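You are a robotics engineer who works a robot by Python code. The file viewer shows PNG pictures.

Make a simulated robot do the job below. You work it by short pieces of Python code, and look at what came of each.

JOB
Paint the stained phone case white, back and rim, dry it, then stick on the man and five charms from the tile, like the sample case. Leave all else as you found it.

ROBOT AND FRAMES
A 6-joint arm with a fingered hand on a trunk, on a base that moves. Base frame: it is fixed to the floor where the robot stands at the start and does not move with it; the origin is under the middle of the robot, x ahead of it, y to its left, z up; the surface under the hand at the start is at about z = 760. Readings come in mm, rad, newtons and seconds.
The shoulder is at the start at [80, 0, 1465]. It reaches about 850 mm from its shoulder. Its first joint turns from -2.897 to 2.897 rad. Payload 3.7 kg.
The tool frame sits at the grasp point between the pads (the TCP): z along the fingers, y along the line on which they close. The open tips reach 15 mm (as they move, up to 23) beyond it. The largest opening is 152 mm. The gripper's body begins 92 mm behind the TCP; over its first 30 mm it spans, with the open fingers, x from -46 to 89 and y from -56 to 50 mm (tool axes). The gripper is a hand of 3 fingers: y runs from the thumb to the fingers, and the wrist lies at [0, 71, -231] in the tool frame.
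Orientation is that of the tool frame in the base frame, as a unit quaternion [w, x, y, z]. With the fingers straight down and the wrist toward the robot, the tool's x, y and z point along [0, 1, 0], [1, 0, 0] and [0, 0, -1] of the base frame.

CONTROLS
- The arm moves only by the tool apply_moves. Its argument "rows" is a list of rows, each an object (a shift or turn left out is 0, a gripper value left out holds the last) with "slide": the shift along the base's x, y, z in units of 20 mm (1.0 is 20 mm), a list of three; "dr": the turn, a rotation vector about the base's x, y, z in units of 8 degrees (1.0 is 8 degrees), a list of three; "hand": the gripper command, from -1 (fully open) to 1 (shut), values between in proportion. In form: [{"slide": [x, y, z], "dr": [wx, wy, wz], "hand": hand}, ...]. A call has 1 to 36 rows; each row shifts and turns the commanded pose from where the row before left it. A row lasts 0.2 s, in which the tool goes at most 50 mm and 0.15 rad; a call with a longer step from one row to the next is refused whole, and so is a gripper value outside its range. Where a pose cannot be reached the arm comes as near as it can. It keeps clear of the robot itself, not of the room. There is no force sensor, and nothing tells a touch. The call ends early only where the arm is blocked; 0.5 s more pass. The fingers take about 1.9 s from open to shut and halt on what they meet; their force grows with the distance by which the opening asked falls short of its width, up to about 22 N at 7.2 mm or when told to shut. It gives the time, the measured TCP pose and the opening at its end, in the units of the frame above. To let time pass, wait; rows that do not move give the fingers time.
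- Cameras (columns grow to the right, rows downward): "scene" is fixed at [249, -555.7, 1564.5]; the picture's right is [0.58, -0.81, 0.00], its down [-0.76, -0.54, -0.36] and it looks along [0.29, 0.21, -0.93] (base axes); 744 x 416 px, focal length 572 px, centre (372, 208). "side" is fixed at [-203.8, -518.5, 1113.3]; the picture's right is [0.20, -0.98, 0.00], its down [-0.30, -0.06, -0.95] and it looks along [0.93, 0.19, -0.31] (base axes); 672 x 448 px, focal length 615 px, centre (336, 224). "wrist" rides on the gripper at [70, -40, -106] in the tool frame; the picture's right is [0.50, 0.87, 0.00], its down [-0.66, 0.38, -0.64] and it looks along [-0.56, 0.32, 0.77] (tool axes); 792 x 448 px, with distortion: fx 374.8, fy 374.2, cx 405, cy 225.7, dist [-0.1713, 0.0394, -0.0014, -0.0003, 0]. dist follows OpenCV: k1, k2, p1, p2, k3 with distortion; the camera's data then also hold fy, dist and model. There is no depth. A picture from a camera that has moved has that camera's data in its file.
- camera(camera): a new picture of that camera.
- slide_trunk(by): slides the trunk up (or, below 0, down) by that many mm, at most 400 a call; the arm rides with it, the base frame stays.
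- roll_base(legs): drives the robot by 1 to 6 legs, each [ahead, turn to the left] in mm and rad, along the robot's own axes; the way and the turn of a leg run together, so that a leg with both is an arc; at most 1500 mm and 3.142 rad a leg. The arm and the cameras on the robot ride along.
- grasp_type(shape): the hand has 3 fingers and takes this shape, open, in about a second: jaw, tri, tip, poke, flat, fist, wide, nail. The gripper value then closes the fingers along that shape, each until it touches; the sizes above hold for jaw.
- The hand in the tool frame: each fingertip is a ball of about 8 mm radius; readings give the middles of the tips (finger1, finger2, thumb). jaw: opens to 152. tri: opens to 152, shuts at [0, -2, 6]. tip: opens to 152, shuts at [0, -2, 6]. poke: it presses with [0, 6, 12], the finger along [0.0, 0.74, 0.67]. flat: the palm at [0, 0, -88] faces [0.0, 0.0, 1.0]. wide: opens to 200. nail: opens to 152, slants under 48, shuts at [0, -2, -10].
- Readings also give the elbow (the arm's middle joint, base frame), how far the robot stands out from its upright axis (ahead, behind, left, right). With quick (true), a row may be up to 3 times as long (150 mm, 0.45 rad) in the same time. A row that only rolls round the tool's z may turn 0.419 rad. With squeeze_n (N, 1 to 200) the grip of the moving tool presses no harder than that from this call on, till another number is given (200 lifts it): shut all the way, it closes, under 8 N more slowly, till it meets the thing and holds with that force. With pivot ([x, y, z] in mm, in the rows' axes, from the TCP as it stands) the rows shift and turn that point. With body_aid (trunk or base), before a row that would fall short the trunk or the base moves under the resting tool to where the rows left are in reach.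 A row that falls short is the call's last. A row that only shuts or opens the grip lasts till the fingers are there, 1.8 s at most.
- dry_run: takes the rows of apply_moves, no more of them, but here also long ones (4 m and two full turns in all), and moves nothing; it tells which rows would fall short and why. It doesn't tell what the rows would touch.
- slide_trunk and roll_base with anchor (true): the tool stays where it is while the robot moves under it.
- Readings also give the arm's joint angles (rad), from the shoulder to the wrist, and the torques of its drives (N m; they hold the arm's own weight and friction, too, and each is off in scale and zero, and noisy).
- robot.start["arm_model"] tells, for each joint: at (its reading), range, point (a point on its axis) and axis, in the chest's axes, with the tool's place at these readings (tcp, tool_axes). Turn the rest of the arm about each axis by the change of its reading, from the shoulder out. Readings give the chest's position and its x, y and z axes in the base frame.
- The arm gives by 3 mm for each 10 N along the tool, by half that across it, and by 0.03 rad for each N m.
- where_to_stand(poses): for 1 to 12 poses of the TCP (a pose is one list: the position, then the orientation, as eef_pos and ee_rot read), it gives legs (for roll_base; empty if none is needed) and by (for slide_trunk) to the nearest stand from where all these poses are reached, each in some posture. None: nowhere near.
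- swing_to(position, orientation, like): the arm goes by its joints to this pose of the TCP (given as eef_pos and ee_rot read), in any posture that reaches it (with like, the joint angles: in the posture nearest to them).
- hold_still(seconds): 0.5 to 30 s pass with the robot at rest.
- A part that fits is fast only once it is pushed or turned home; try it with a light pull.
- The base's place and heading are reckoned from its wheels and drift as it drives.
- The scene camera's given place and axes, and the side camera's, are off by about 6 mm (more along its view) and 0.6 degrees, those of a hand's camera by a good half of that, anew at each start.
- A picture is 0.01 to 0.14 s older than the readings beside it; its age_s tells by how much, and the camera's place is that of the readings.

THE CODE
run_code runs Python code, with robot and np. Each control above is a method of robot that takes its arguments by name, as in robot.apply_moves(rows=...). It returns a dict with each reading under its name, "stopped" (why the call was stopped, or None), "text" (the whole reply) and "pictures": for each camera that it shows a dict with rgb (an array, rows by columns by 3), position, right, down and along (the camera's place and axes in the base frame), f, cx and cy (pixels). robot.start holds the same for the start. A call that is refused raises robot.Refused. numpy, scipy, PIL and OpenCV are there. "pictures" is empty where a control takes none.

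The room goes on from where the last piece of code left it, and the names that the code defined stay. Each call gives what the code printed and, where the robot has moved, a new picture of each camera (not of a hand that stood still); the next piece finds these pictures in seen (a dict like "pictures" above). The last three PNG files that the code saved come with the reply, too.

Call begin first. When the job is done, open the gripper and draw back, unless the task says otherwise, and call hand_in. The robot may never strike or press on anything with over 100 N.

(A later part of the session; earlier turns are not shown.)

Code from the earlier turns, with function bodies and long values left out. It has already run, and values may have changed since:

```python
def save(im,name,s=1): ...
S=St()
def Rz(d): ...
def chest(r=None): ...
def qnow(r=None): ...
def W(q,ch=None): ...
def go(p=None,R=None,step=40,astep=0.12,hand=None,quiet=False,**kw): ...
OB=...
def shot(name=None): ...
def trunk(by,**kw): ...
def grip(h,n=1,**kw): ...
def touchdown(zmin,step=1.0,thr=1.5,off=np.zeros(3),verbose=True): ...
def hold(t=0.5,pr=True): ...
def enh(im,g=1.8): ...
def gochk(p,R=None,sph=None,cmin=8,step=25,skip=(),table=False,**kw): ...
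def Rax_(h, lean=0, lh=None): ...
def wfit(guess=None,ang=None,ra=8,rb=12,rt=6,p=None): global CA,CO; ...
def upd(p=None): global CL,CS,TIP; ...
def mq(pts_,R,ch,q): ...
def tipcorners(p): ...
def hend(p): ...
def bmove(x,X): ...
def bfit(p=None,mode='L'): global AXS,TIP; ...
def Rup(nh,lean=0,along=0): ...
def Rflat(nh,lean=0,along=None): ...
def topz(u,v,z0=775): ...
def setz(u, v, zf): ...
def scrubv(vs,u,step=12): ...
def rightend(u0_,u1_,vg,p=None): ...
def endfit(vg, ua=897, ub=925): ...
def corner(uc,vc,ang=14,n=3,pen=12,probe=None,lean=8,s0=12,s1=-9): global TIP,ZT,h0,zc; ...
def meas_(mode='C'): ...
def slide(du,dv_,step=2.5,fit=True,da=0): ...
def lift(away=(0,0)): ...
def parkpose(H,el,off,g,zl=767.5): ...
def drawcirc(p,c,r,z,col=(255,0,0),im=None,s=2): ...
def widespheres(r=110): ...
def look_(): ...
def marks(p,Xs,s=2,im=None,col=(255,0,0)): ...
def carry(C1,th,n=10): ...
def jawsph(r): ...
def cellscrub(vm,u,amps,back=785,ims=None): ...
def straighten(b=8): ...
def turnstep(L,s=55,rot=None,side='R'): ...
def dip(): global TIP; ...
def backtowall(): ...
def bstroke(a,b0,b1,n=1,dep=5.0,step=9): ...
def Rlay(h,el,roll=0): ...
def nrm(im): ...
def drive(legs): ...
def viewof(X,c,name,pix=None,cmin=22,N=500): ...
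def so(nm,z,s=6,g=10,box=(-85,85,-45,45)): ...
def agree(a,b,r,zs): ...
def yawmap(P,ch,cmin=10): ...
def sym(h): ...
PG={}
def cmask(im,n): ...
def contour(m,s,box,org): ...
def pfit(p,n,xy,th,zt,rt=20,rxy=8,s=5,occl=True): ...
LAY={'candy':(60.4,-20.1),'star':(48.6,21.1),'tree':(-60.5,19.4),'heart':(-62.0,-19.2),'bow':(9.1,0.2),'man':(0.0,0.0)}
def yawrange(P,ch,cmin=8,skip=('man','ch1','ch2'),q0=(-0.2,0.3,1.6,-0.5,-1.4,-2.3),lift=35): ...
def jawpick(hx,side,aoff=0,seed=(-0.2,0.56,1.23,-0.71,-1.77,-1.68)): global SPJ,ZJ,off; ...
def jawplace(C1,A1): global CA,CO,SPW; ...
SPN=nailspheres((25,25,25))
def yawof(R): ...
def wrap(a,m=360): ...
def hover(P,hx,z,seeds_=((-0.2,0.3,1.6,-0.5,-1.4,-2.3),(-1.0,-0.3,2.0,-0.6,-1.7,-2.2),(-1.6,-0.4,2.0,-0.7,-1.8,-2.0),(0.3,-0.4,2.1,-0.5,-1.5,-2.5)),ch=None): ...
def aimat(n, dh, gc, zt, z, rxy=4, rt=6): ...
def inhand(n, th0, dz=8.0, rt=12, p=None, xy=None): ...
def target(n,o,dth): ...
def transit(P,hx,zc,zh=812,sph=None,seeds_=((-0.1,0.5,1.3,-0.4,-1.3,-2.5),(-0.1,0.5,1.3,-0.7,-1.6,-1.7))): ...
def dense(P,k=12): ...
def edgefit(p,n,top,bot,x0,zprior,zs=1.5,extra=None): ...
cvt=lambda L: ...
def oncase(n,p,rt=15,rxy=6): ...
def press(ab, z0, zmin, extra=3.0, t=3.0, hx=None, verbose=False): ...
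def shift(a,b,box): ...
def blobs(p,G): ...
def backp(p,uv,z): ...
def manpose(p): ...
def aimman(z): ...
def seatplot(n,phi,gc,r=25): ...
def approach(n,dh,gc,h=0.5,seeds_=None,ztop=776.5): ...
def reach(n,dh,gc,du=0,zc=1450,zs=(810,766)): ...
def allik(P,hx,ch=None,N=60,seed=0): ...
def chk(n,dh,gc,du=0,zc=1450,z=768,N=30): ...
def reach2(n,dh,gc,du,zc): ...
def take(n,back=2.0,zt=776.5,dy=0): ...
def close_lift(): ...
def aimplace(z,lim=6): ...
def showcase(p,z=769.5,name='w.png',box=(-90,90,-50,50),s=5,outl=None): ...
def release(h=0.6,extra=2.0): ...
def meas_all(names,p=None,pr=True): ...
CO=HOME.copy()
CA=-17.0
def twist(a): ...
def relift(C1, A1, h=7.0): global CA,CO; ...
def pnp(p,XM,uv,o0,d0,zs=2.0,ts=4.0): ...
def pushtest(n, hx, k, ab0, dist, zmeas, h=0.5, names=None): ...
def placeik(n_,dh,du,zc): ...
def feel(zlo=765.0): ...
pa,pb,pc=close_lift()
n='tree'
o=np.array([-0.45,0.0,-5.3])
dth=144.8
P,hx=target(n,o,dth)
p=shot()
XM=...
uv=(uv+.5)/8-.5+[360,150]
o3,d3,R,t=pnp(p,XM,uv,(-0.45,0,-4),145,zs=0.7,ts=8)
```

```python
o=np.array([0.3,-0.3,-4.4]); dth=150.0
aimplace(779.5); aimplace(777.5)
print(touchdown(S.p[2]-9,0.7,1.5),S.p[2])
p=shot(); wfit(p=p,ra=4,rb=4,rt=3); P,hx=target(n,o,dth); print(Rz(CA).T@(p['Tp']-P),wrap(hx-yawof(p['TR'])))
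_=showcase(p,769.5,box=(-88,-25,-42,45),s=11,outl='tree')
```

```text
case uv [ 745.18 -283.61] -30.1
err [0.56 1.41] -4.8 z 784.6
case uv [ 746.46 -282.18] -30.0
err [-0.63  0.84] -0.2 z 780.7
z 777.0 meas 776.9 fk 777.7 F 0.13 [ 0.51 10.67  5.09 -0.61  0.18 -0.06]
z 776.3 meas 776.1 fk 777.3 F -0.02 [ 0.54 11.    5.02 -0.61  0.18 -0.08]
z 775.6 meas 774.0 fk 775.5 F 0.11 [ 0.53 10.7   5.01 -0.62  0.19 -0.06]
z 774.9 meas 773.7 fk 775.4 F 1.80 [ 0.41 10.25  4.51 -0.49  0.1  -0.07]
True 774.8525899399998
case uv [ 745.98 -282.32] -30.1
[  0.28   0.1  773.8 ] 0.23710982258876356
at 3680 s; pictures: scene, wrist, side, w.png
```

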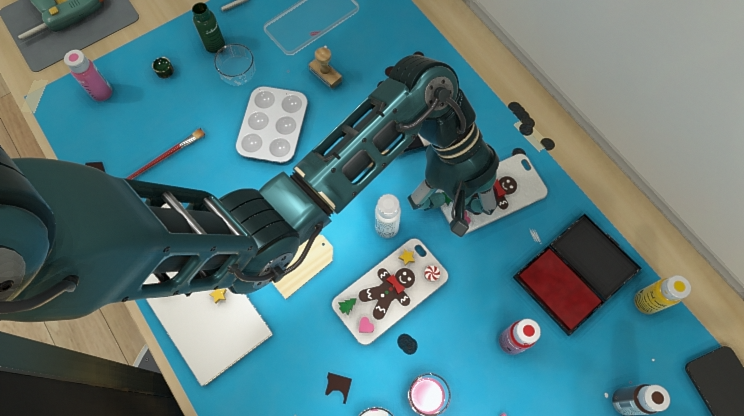

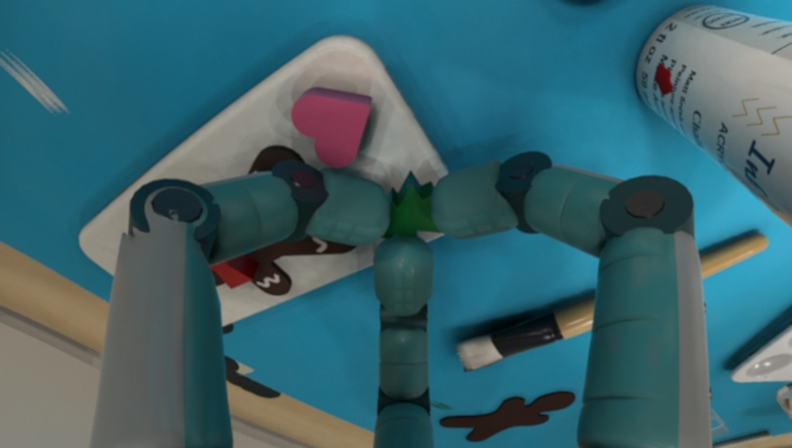

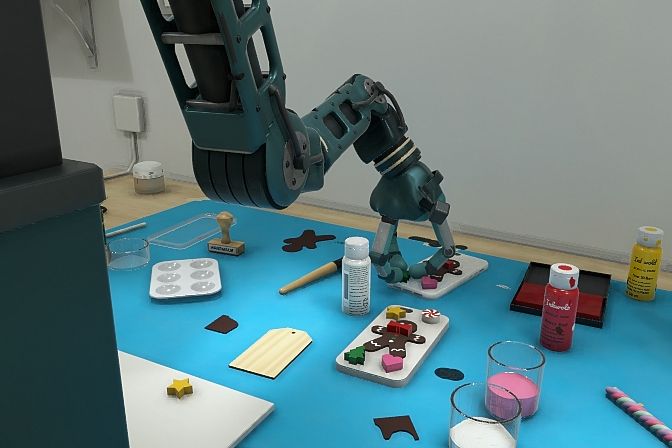

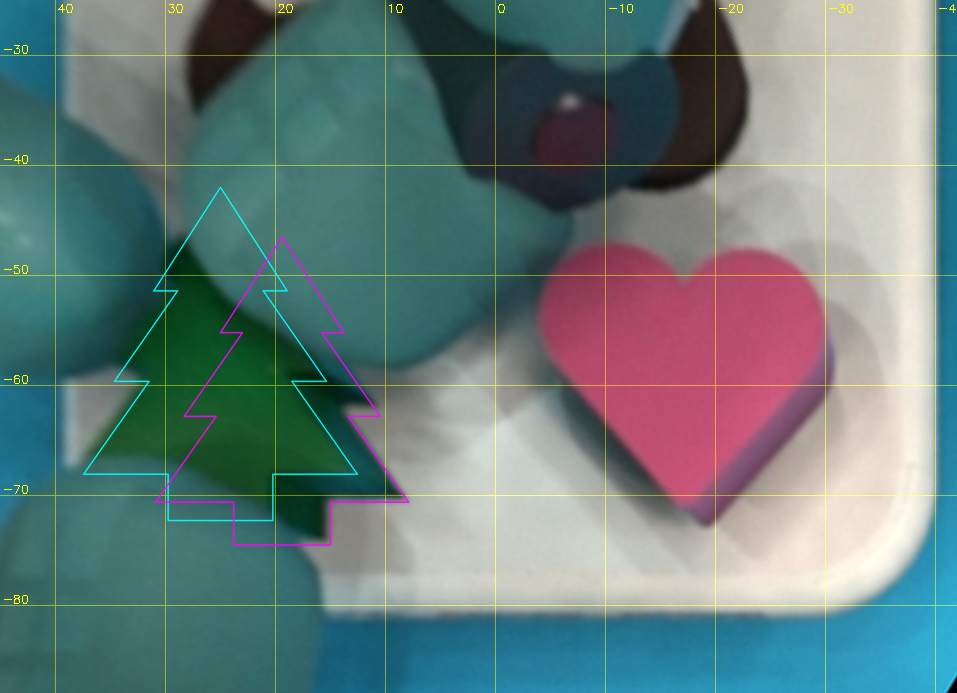

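```python
def release2(h=0.58,extra=1.5,up=20):
    go(S.p-[0,0,extra],step=1,quiet=True); hold(1.5,False)
    go(S.p+[0,0,extra+0.9],step=1,quiet=True); hold(0.5,False)
    grip(h,n=2); hold(0.5,False)
    go(S.p+[0,0,12],step=4,quiet=True); go(S.p+[0,0,up-12],step=8,quiet=True); hold(0.5,False)
    p=shot(); wfit(p=p,ra=5,rb=5,rt=3); return p
p=release2(0.55); c,r,v=oncase('tree',p,rt=9)
assert np.linalg.norm(c-LAY['tree'])<3 and abs(r)<6
grip(1.0); hold(0.5,False)
pp=press((c[0]-3,c[1]),784,771,extra=6.0,t=5.0)
grip(0.55); hold(0.5,False); m,p=meas_all(['tree','heart'])
_=showcase(p,769.5,box=(-88,-25,-42,45),s=11,outl='tree'); save(enh(pp['rgb'][100:330,270:540],1.7),'w2.png',3)
```

```text
0.55 gap 34.0 [[22.0, 12.5, -9.7], [-22.7, 13.4, -9.6], [-0.3, -25.3, -10.7]] [569.9, -463.0, 775.4]
case uv [ 746.19 -282.38] -29.7
tree at [-59.7  19.7] want (-60.5, 19.4) rot -0.6 0.91
1.0 gap 0.0 [[7.6, 4.1, -8.9], [-6.7, 4.4, -10.1], [-0.3, -7.9, -9.7]] [570.3, -463.1, 794.5]
err [0.18 0.68]
touch at 777.4 cmd 770.8 F 11.4
0.55 gap 32.7 [[22.0, 13.2, -10.2], [-21.8, 12.8, -10.3], [0.6, -26.7, -10.0]] [569.3, -464.2, 791.4]
case uv [ 748.11 -280.48] -28.9
tree at [-60.   19.9] want (-60.5, 19.4) rot -0.7 0.91
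heart at [-62.1 -18.8] want (-62.0, -19.2) rot -2.4 0.89
at 3707 s; pictures: scene, wrist, side, w.png, w2.png
```

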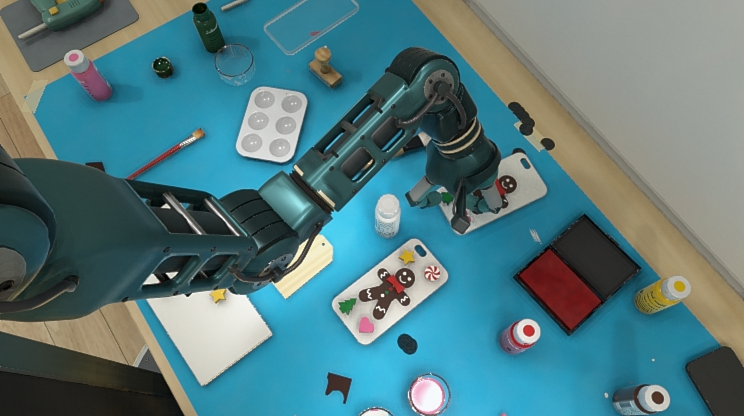

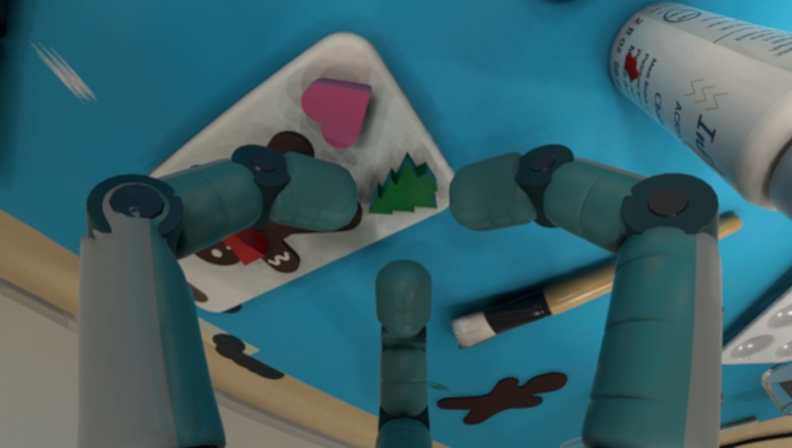

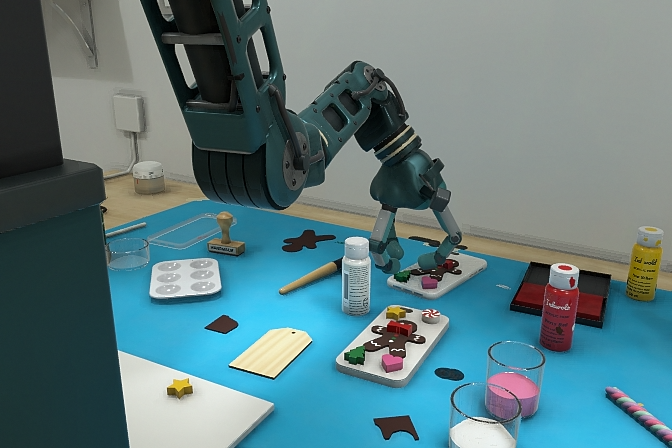

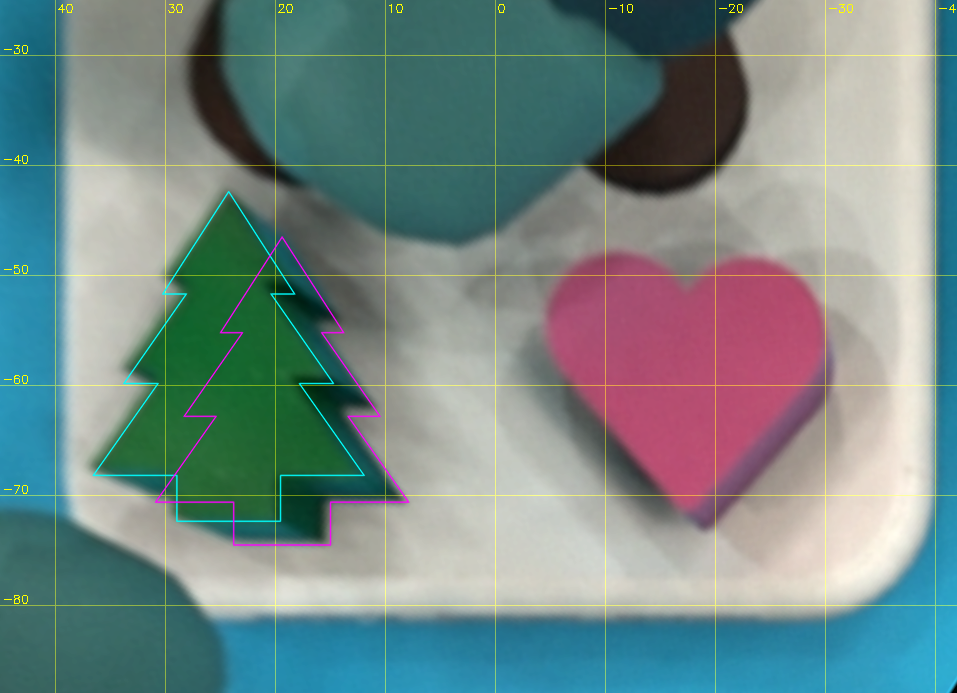

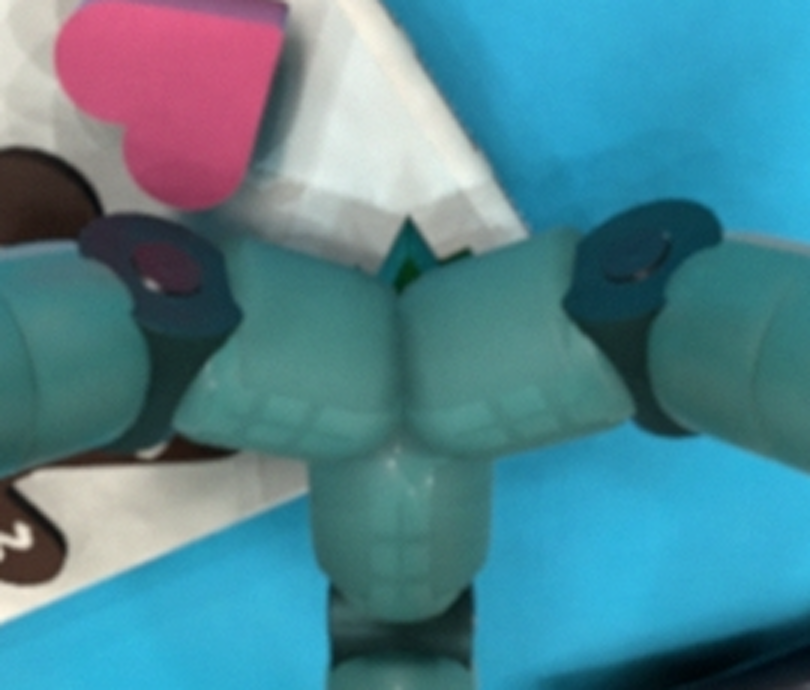

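```python
grip(1.0); hold(0.5,False)
pp=press((-61.5,-19),784,771,extra=6.0,t=5.0)
go(S.p+[0,0,25],step=10,quiet=True); OB['case']=(CO[0],CO[1],85,782)
trunk(1470-chest()[0][2]); drive([[-26,0]])
n='star'; p=approach('star',186,(0,0),0.52,seeds_=[(-1.07,-0.33,1.48,-0.4,-1.73,-0.58)])
```

```text
1.0 gap 0.0 [[6.8, 4.0, -7.3], [-6.5, 3.7, -9.7], [-0.4, -7.7, -9.3]] [569.3, -464.2, 791.3]
err [-0.32 -0.19]
touch at 779.6 cmd 773.2 F 10.0
trunk [110.7, -289.5, 1467.5] [552.4, -497.4, 976.4] None
base [81.7, -281.6, -0.329] [ 169.35 -239.36] None [525.3, -487.5, 977.7]
168.7 [-1.05 -0.39  1.73 -0.43 -1.9  -0.68] [-1.05 -0.33  1.48 -0.41 -1.73 -0.6 ] 16.217692511578164 26.829855674337665 (69.0, 'man', 4)
0.52 gap 36.1 [[23.3, 12.5, -10.4], [-24.0, 13.0, -10.5], [-0.9, -26.4, -9.4]] [528.1, -489.6, 976.9]
star [ 258.26 -274.92  -16.85] 0.87 err [-2.37  3.57] 0.7 z 791.5
star [ 256.64 -275.43  -16.35] 0.87 err [-1.24 -0.9 ] 0.1 z 780.0
at 3735 s; pictures: scene, wrist, side, w2.png, w.png
```

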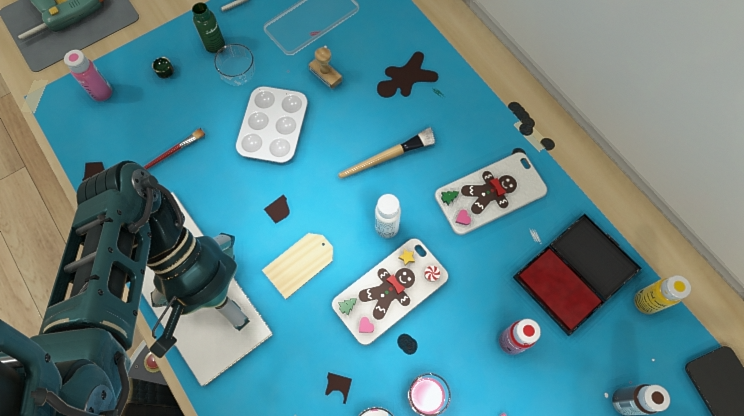

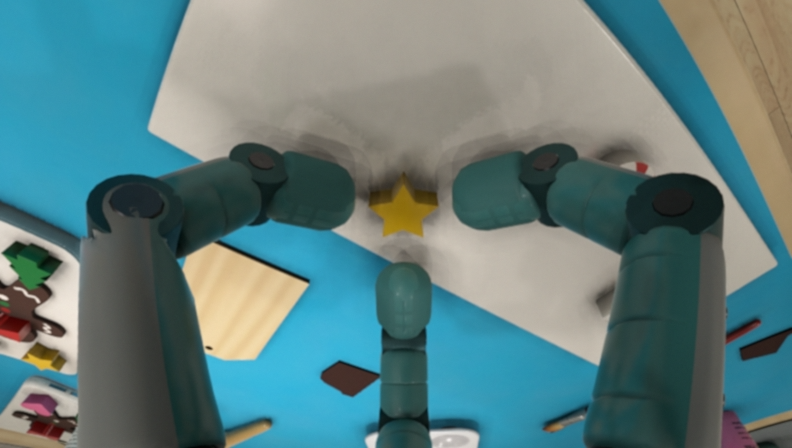

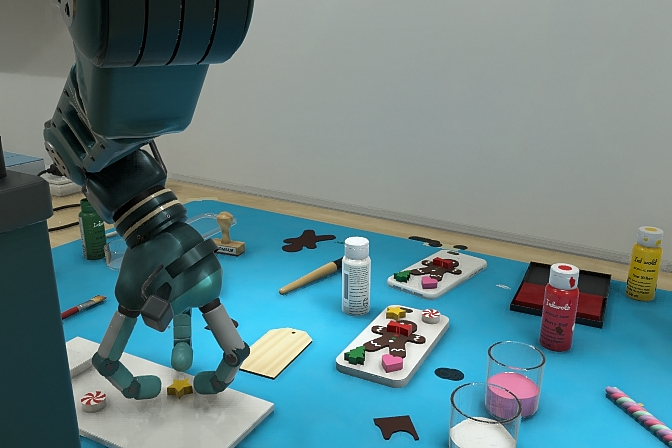

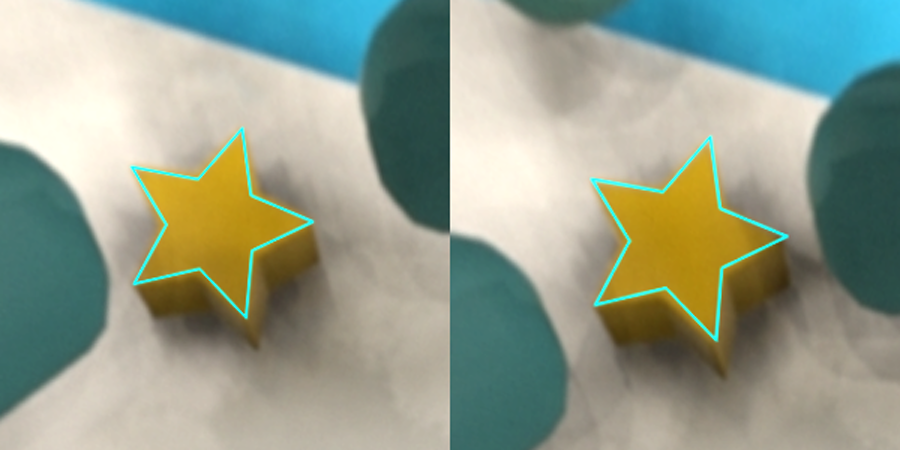

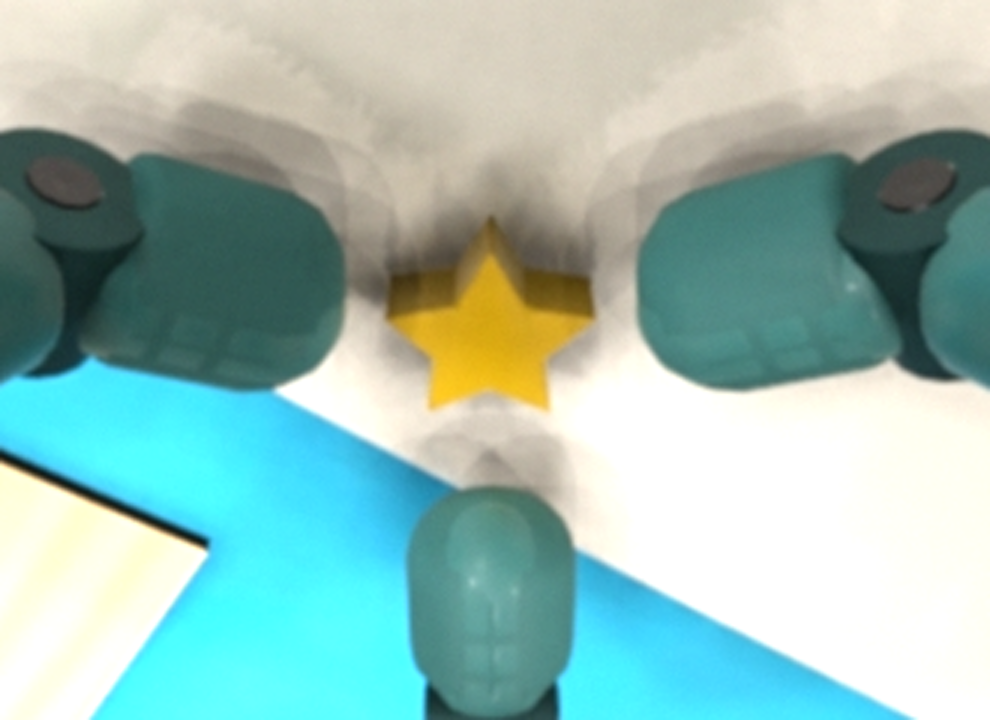

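```python
v=aimat('star',186,(-4.45,-3.2),776.5,S.p[2]); hold(0.5,False)
z=feel(); go(S.p+[0,0,4.0],quiet=True)
pa,pb,pc=close_lift(); print(pa['Tp'],W(qnow())[0])
print(inhand('star',174,dz=6.5,p=pa,rt=9,xy=(-4.5,2.7))[:3]); print(inhand('star',174,dz=5.5,p=pc,rt=9,xy=(-4.5,2.7))[:3])
```

```text
star [ 257.46 -274.79  -16.54] 0.87 err [-3.6  -0.82] -0.0 z 778.6
[(np.float64(772.8), np.float64(771.6), 771.2, -0.0), (np.float64(771.9), np.float64(770.6), 770.4, -0.2), (np.float64(771.0), np.float64(769.1), 770.2, -0.4), (np.float64(770.1), np.float64(768.2), 768.0, -0.5), (np.float64(769.2), np.float64(768.2), 768.1, -0.0), (np.float64(768.3), np.float64(766.6), 767.1, 0.0), (np.float64(767.4), np.float64(765.8), 765.8, 1.6)]
1.0 gap 15.1 [[11.7, 6.8, -10.1], [-16.9, 10.0, -8.9], [0.1, -14.0, -11.6]] [252.9, -276.8, 770.6]
hold 3748.4 15.2 [[11.7, 6.8, -10.1], [-16.9, 10.0, -8.9], [0.1, -14.0, -11.6]] [252.8, -276.9, 770.6] [0.49, 0.42, -0.04, 3.61, -0.34, -0.43, -0.08]
hold 3750.4 15.5 [[11.7, 6.8, -10.1], [-17.2, 10.9, -10.3], [0.1, -14.0, -11.6]] [252.6, -277.7, 786.4] [0.47, 0.59, -0.01, 3.84, -0.37, -0.43, -0.07]
[ 252.36 -277.03  769.53] [ 252.74 -276.75  786.  ]
(array([-4.29,  2.88, -6.53]), np.float64(173.97535652770011), 0.88)
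(array([-5.91,  3.75, -5.54]), np.float64(174.92545359629378), 0.8)
at 3750 s; pictures: scene, wrist, side, w.png
```

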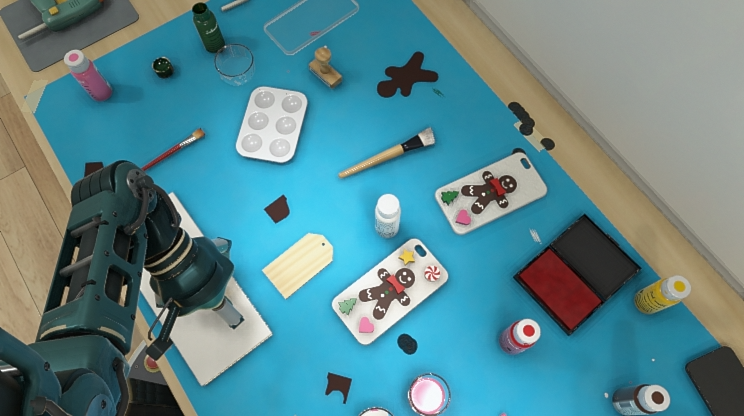

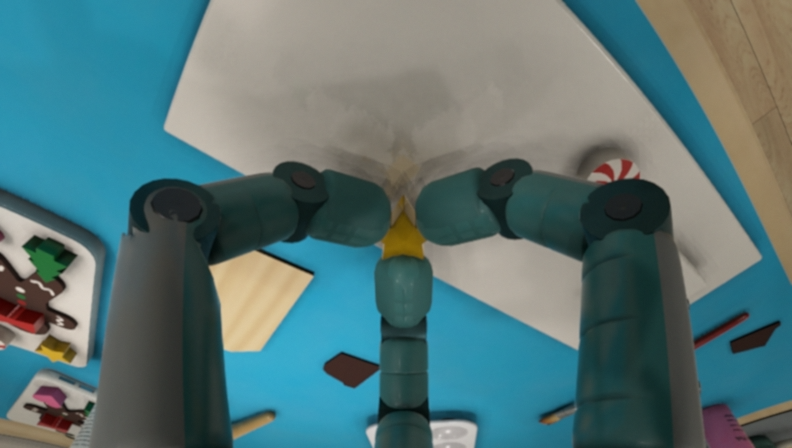

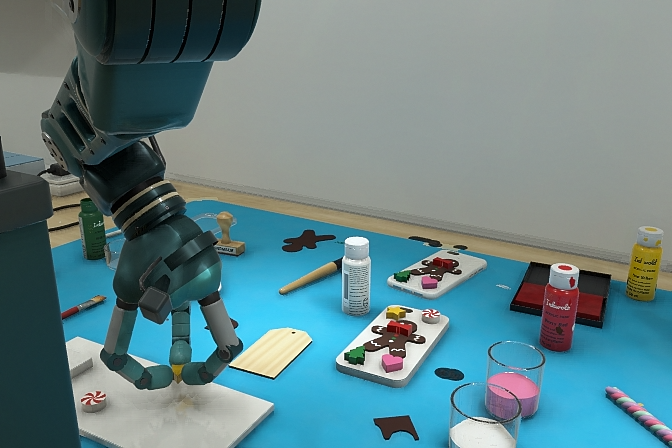

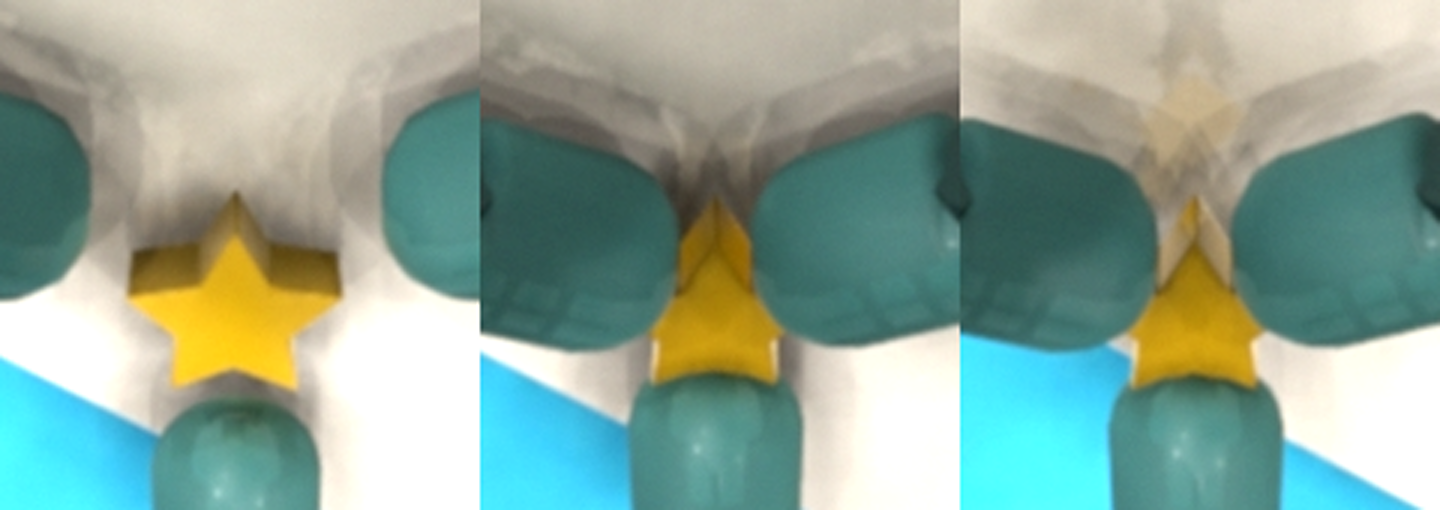

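```python
n='star'; o=np.array([-5.2,3.3,-5.5]); dth=174.3
go(S.p+[0,0,18],step=9,quiet=True); drive([[35,0]])
P,hx=target(n,o,dth); print(P,hx)
transit(P,hx,1250,zh=800); hold(0.5)
p=shot(); wfit(p=p,ra=10,rb=10,rt=4)
save(np.hstack([enh(q_['rgb'][130:300,325:485],1.6) for q_ in (pc,p)]),'w.png',3)
```

```text
base [120.1, -291.2, -0.33] [ 208.77 -235.87] None [288.5, -288.8, 803.2]
[ 661.81 -515.86    0.  ] 156.77435923007056
place posture [-0.07  0.69  0.98 -0.7  -1.74 -1.52] [-0.07  0.69  1.1  -0.72 -1.83 -1.6 ] (55.1, 'ink2', 20)
trunk [119.1, -291.7, 1252.5] [657.9, -516.2, 802.2] None
hold 3760.4 15.5 [[11.7, 6.8, -10.1], [-15.4, 8.9, -10.5], [0.2, -15.2, -10.0]] [657.9, -516.1, 801.9] [0.51, 15.34, -0.03, 4.76, -0.61, 0.05, -0.06]
case uv [ 744.98 -280.47] -28.8
at 3760 s; pictures: scene, wrist, side, w.png
```

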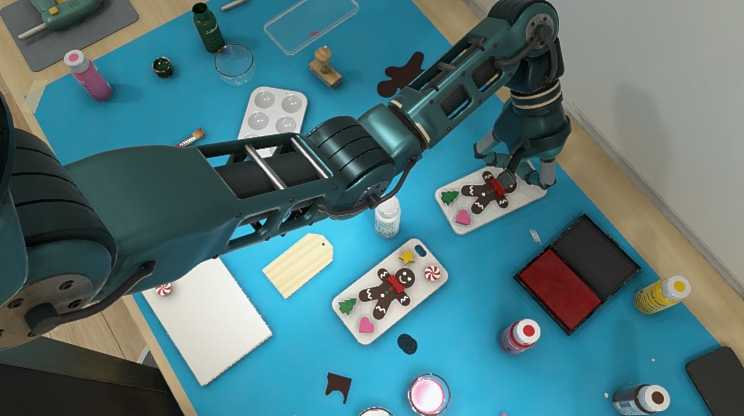

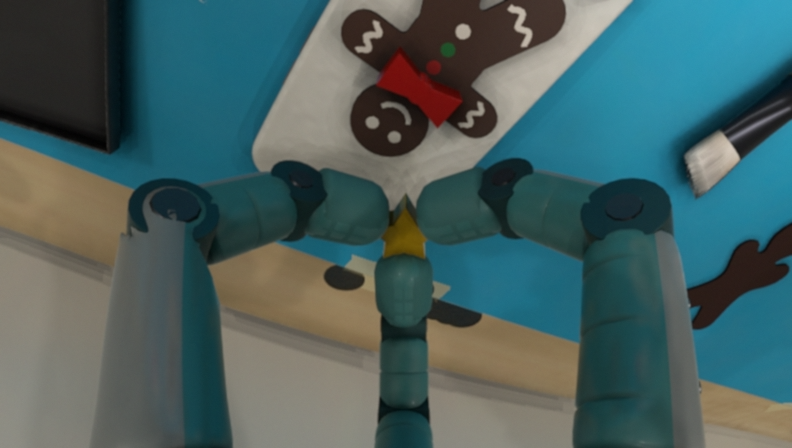

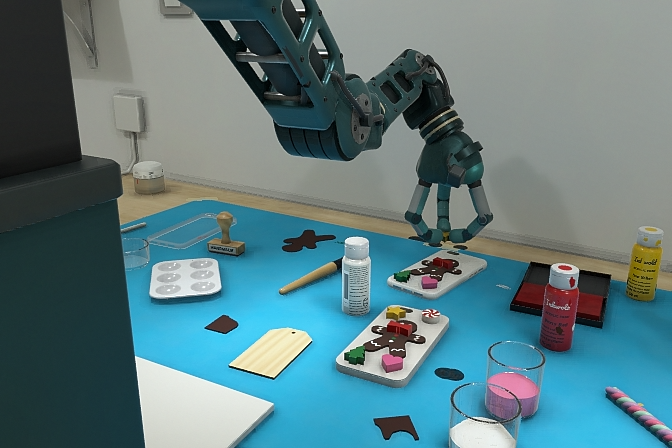

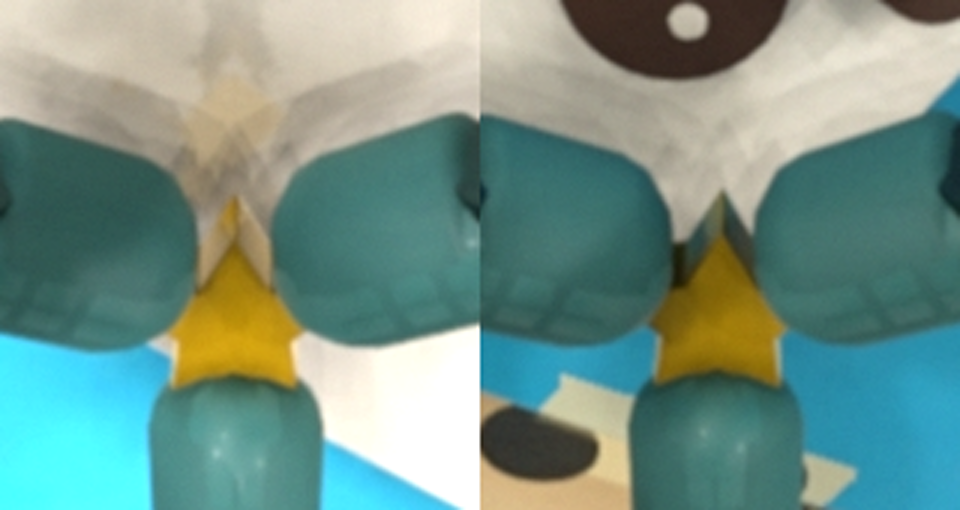

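```python
Rs=np.linalg.norm(PG['star'],axis=1); Ro,Ri=Rs.max(),Rs.min(); print(Ro,Ri)
pt=lambda r,a,z=0:(r*np.cos(np.radians(a)),r*np.sin(np.radians(a)),z)
uv=np.array([(242,234),(242,190),(178,383),(302,386),(183,338),(296,340)],float); uv=(uv+.5)/3-.5+[325,130]
o3,d3,R,t=pnp(p,[pt(Ro,216),pt(Ro,216,-8),pt(Ro,0),pt(Ro,72),pt(Ri,324),pt(Ri,108)],uv,(-5.2,3.3,-5),174,zs=0.5,ts=5); print(o3,d3)
o=(o3+np.array([-5.0,3.6,-5]))/2; dth=(d3+173.5)/2
aimplace(785,lim=7); aimplace(779); aimplace(777)
print(touchdown(S.p[2]-9,0.7,1.5),S.p[2])
p=shot(); wfit(p=p,ra=4,rb=4,rt=3); P,hx=target(n,o,dth); print(Rz(CA).T@(p['Tp']-P),wrap(hx-yawof(p['TR'])))
_=showcase(p,769.5,box=(0,85,-45,48),s=10,outl='star')
```

```text
12.700000000000001 5.999999999999999
res [-0.3  0.7  0.2  0.9 -0.3  1.1 -0.2  0.7  3.6 -1.8 -3.  -1.9  1.1  0.1  0.1] tilt [0.5 0.4]
[-4.3   3.75 -5.57] 173.42879085440507
case uv [ 742.87 -280.16] -28.8
err [-1.26  1.12] 0.9 z 800.2
case uv [ 747.01 -281.33] -28.8
err [ 2.93 -1.68] 0.0 z 785.4
case uv [ 747.04 -281.31] -28.8
err [-0.24 -0.33] -0.0 z 778.6
z 778.3 meas 776.4 fk 777.3 F 0.10 [ 0.53 16.05  4.78 -0.59  0.08 -0.04]
z 777.6 meas 776.6 fk 775.7 F 0.10 [ 0.82 15.23  5.13 -0.6   0.1  -0.08]
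z 776.9 meas 776.6 fk 775.7 F 0.13 [ 0.42 15.3   4.93 -0.63  0.   -0.07]
z 776.2 meas 775.0 fk 774.3 F -0.04 [ 0.5  16.04  4.77 -0.59  0.08 -0.04]
z 775.5 meas 775.1 fk 774.3 F -0.36 [ 0.47 15.85  4.96 -0.63 -0.01 -0.08]
z 774.8 meas 774.0 fk 773.8 F 0.14 [ 0.51 16.04  4.72 -0.59  0.07 -0.04]
z 774.1 meas 773.0 fk 772.3 F -0.17 [ 0.21 15.29  5.21 -0.63  0.09 -0.03]
z 773.4 meas 773.0 fk 772.8 F 0.39 [ 0.48 15.3   4.87 -0.62  0.01 -0.07]
z 772.7 meas 771.9 fk 771.6 F 0.16 [ 0.42 15.97  4.71 -0.58  0.07 -0.03]
z 772.0 meas 771.7 fk 771.7 F 1.28 [ 0.93 14.07  4.46 -0.67 -0.16 -0.13]
z 771.3 meas 771.5 fk 771.2 F 3.89 [ 0.79 13.46  3.67 -0.42  0.02 -0.07]
True 771.2894523599996
case uv [ 747.14 -281.08] -29.2
[ -0.68   0.15 770.61] -0.2444400740445758
at 3769 s; pictures: scene, wrist, side, w.png
```

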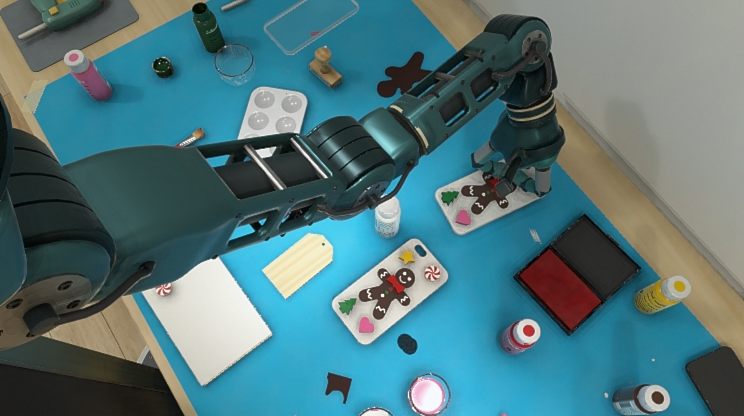

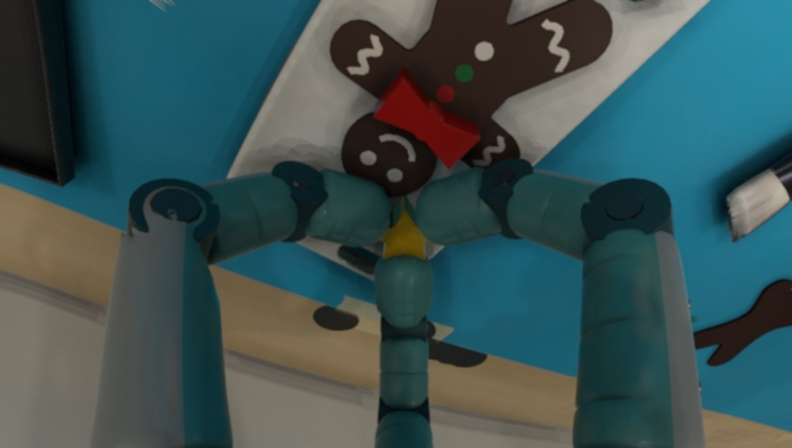

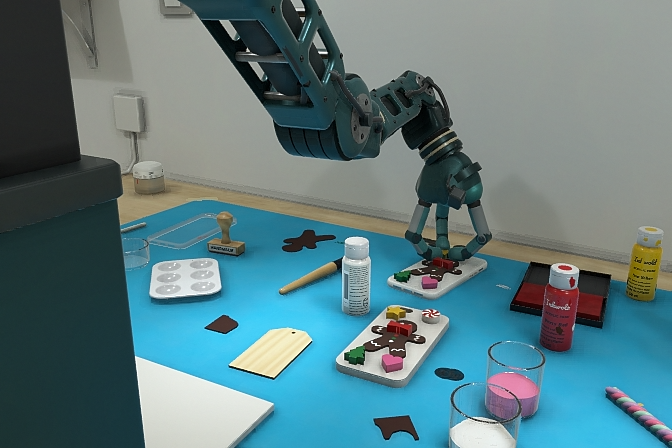

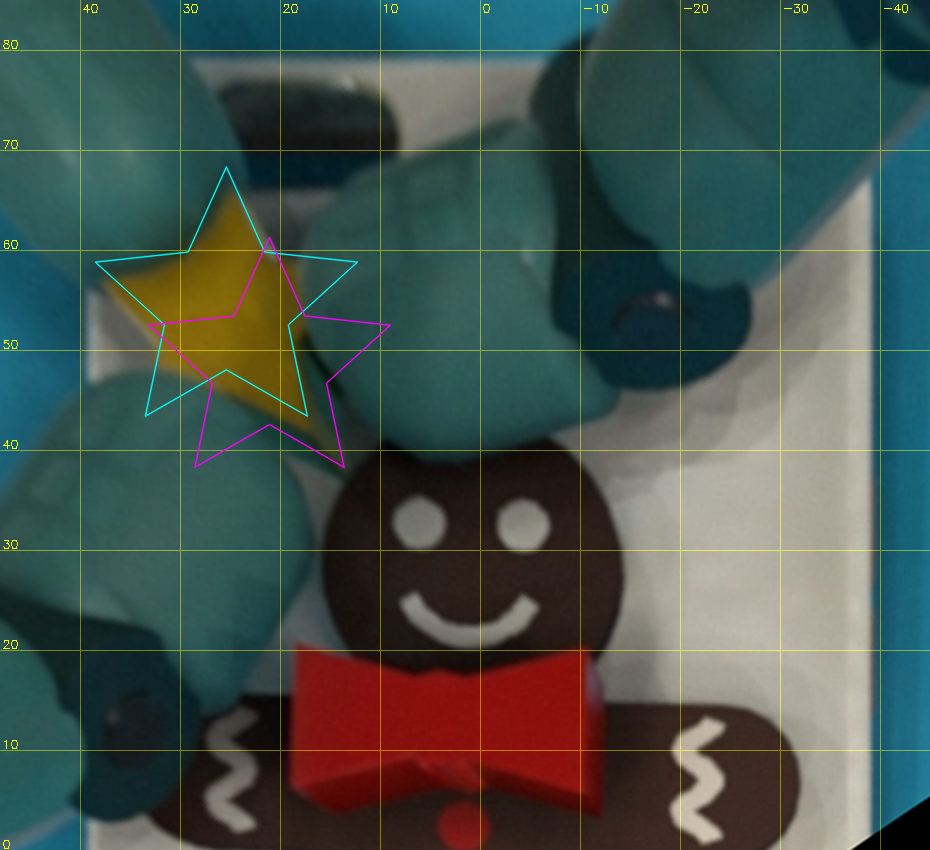

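```python
p=release2(0.55,extra=0.8); c,r,v=oncase('star',p,rt=9)
assert np.linalg.norm(c-LAY['star'])<3 and abs(r)<6
grip(1.0); hold(0.5,False)
pp=press((c[0]+0.5,c[1]),784,771,extra=6.0,t=5.0)
grip(0.5); hold(0.5,False); m,p=meas_all(['star','bow'])
_=showcase(p,769.5,box=(0,85,-45,48),s=10,outl='star'); save(enh(pp['rgb'][100:330,270:540],1.7),'w2.png',3)
```

```text
0.55 gap 34.7 [[22.1, 13.4, -10.6], [-22.5, 13.4, -9.6], [-0.1, -26.0, -10.0]] [660.7, -517.9, 771.4]
case uv [ 747.96 -281.8 ] -28.9
star at [47.6 20.8] want (48.6, 21.1) rot 0.4 0.81
1.0 gap 0.1 [[7.8, 3.8, -9.5], [-7.7, 4.4, -9.1], [0.0, -7.5, -9.6]] [660.7, -517.7, 790.1]
err [-1.87 -0.23]
touch at 778.5 cmd 771.6 F 10.3
0.5 gap 35.7 [[23.9, 13.8, -11.2], [-23.3, 14.1, -9.0], [-0.3, -26.8, -8.8]] [664.8, -516.8, 790.4]
case uv [ 748.17 -282.42] -29.0
star at [47.5 20.7] want (48.6, 21.1) rot 0.2 0.81
bow at [9.2 0.5] want (9.1, 0.2) rot 0.4 0.82
at 3795 s; pictures: scene, wrist, side, w.png, w2.png
```

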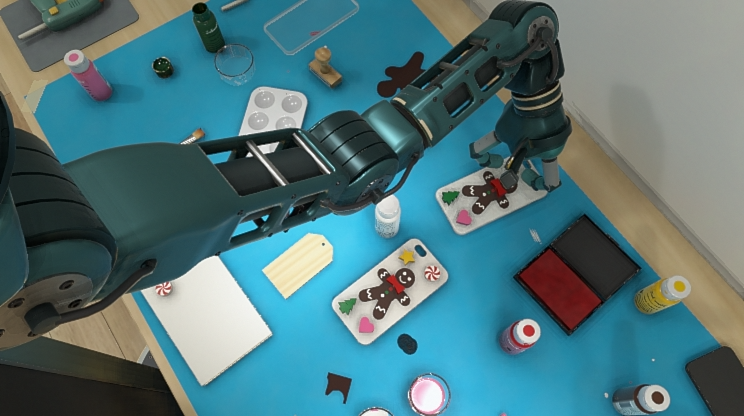

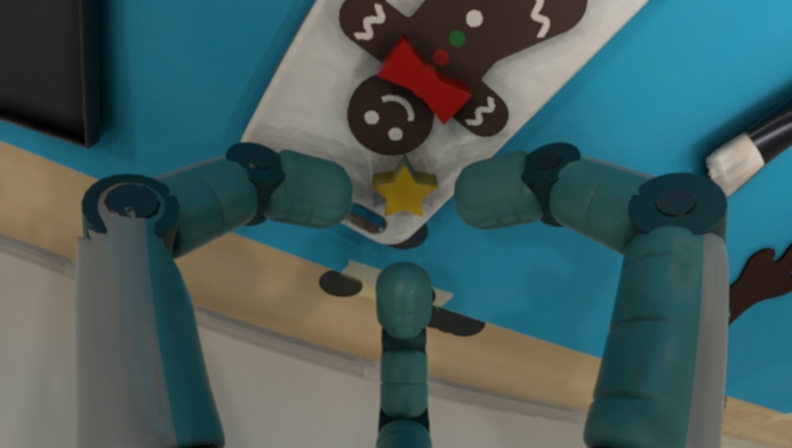

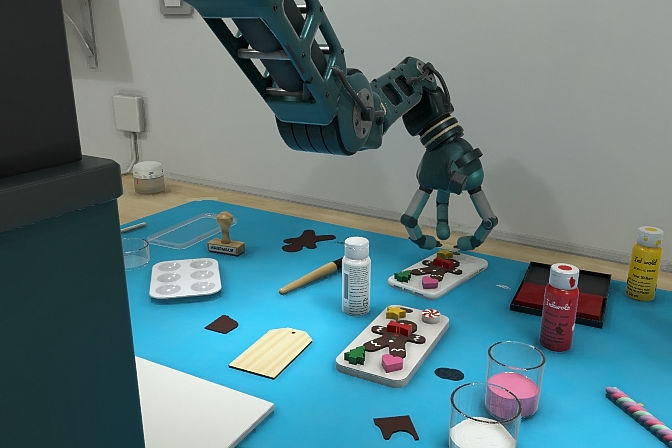

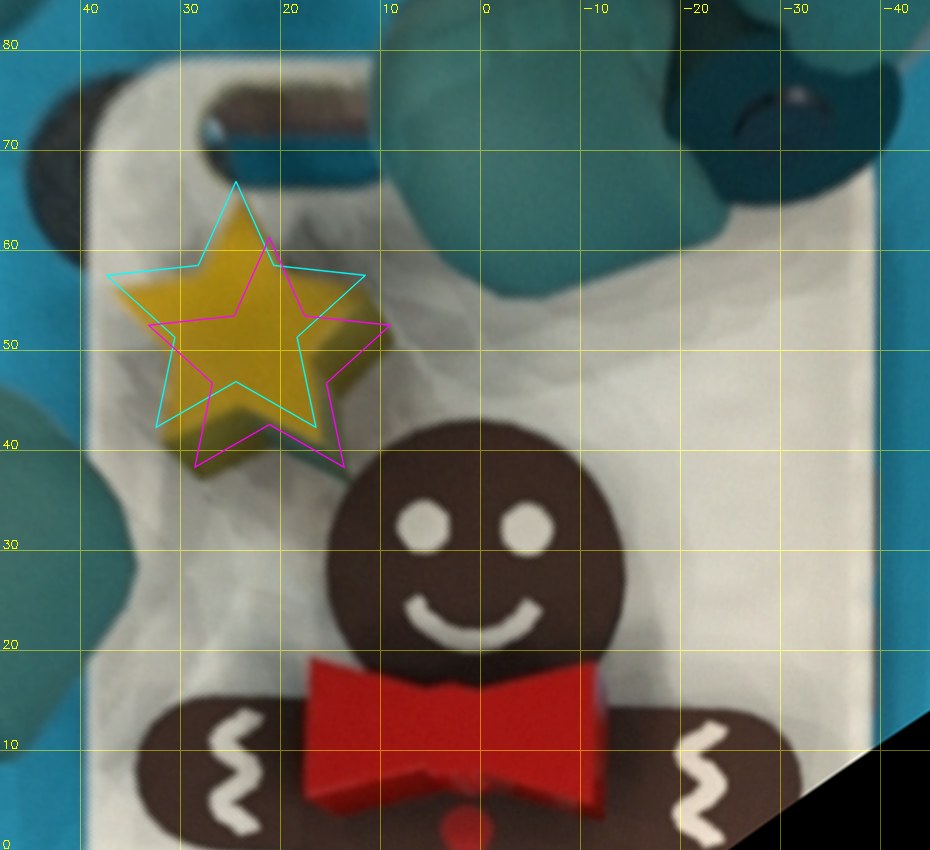

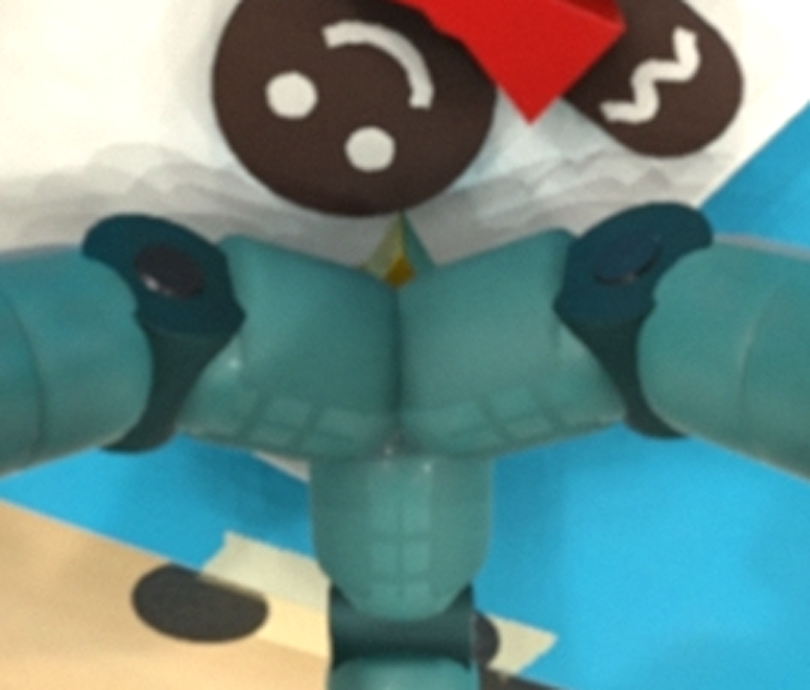

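```python
go(S.p+[0,0,20],step=10,quiet=True); OB['case']=(CO[0],CO[1],85,782)
trunk(1470-chest()[0][2]); drive([[-54,0]])
n='candy'; p=approach('candy',218,(0,0),0.55,seeds_=[(-1.59,-0.27,1.44,-0.42,-1.73,-0.62)])
```

```text
trunk [118.6, -291.6, 1466.3] [664.1, -517.2, 1026.9] None
base [64.8, -273.8, -0.332] [ 150.82 -237.52] None [610.6, -499.0, 1030.2]
201 [-1.56 -0.34  1.7  -0.45 -1.9  -0.73] [-1.56 -0.28  1.45 -0.43 -1.73 -0.65] 64.34966066050845 64.55962033794373 (-8.1, 'man', 10)
0.55 gap 34.7 [[21.8, 12.6, -9.6], [-21.7, 13.0, -9.3], [0.2, -24.8, -9.8]] [613.4, -498.7, 1028.5]
candy [ 219.47 -206.51  -17.  ] 0.45 err [-4.1   0.91] 0.3 z 790.3
candy [ 220.41 -205.17  -17.  ] 0.45 err [ 0.75 -0.38] -0.2 z 780.2
at 3809 s; pictures: scene, wrist, side, w2.png, w.png
```

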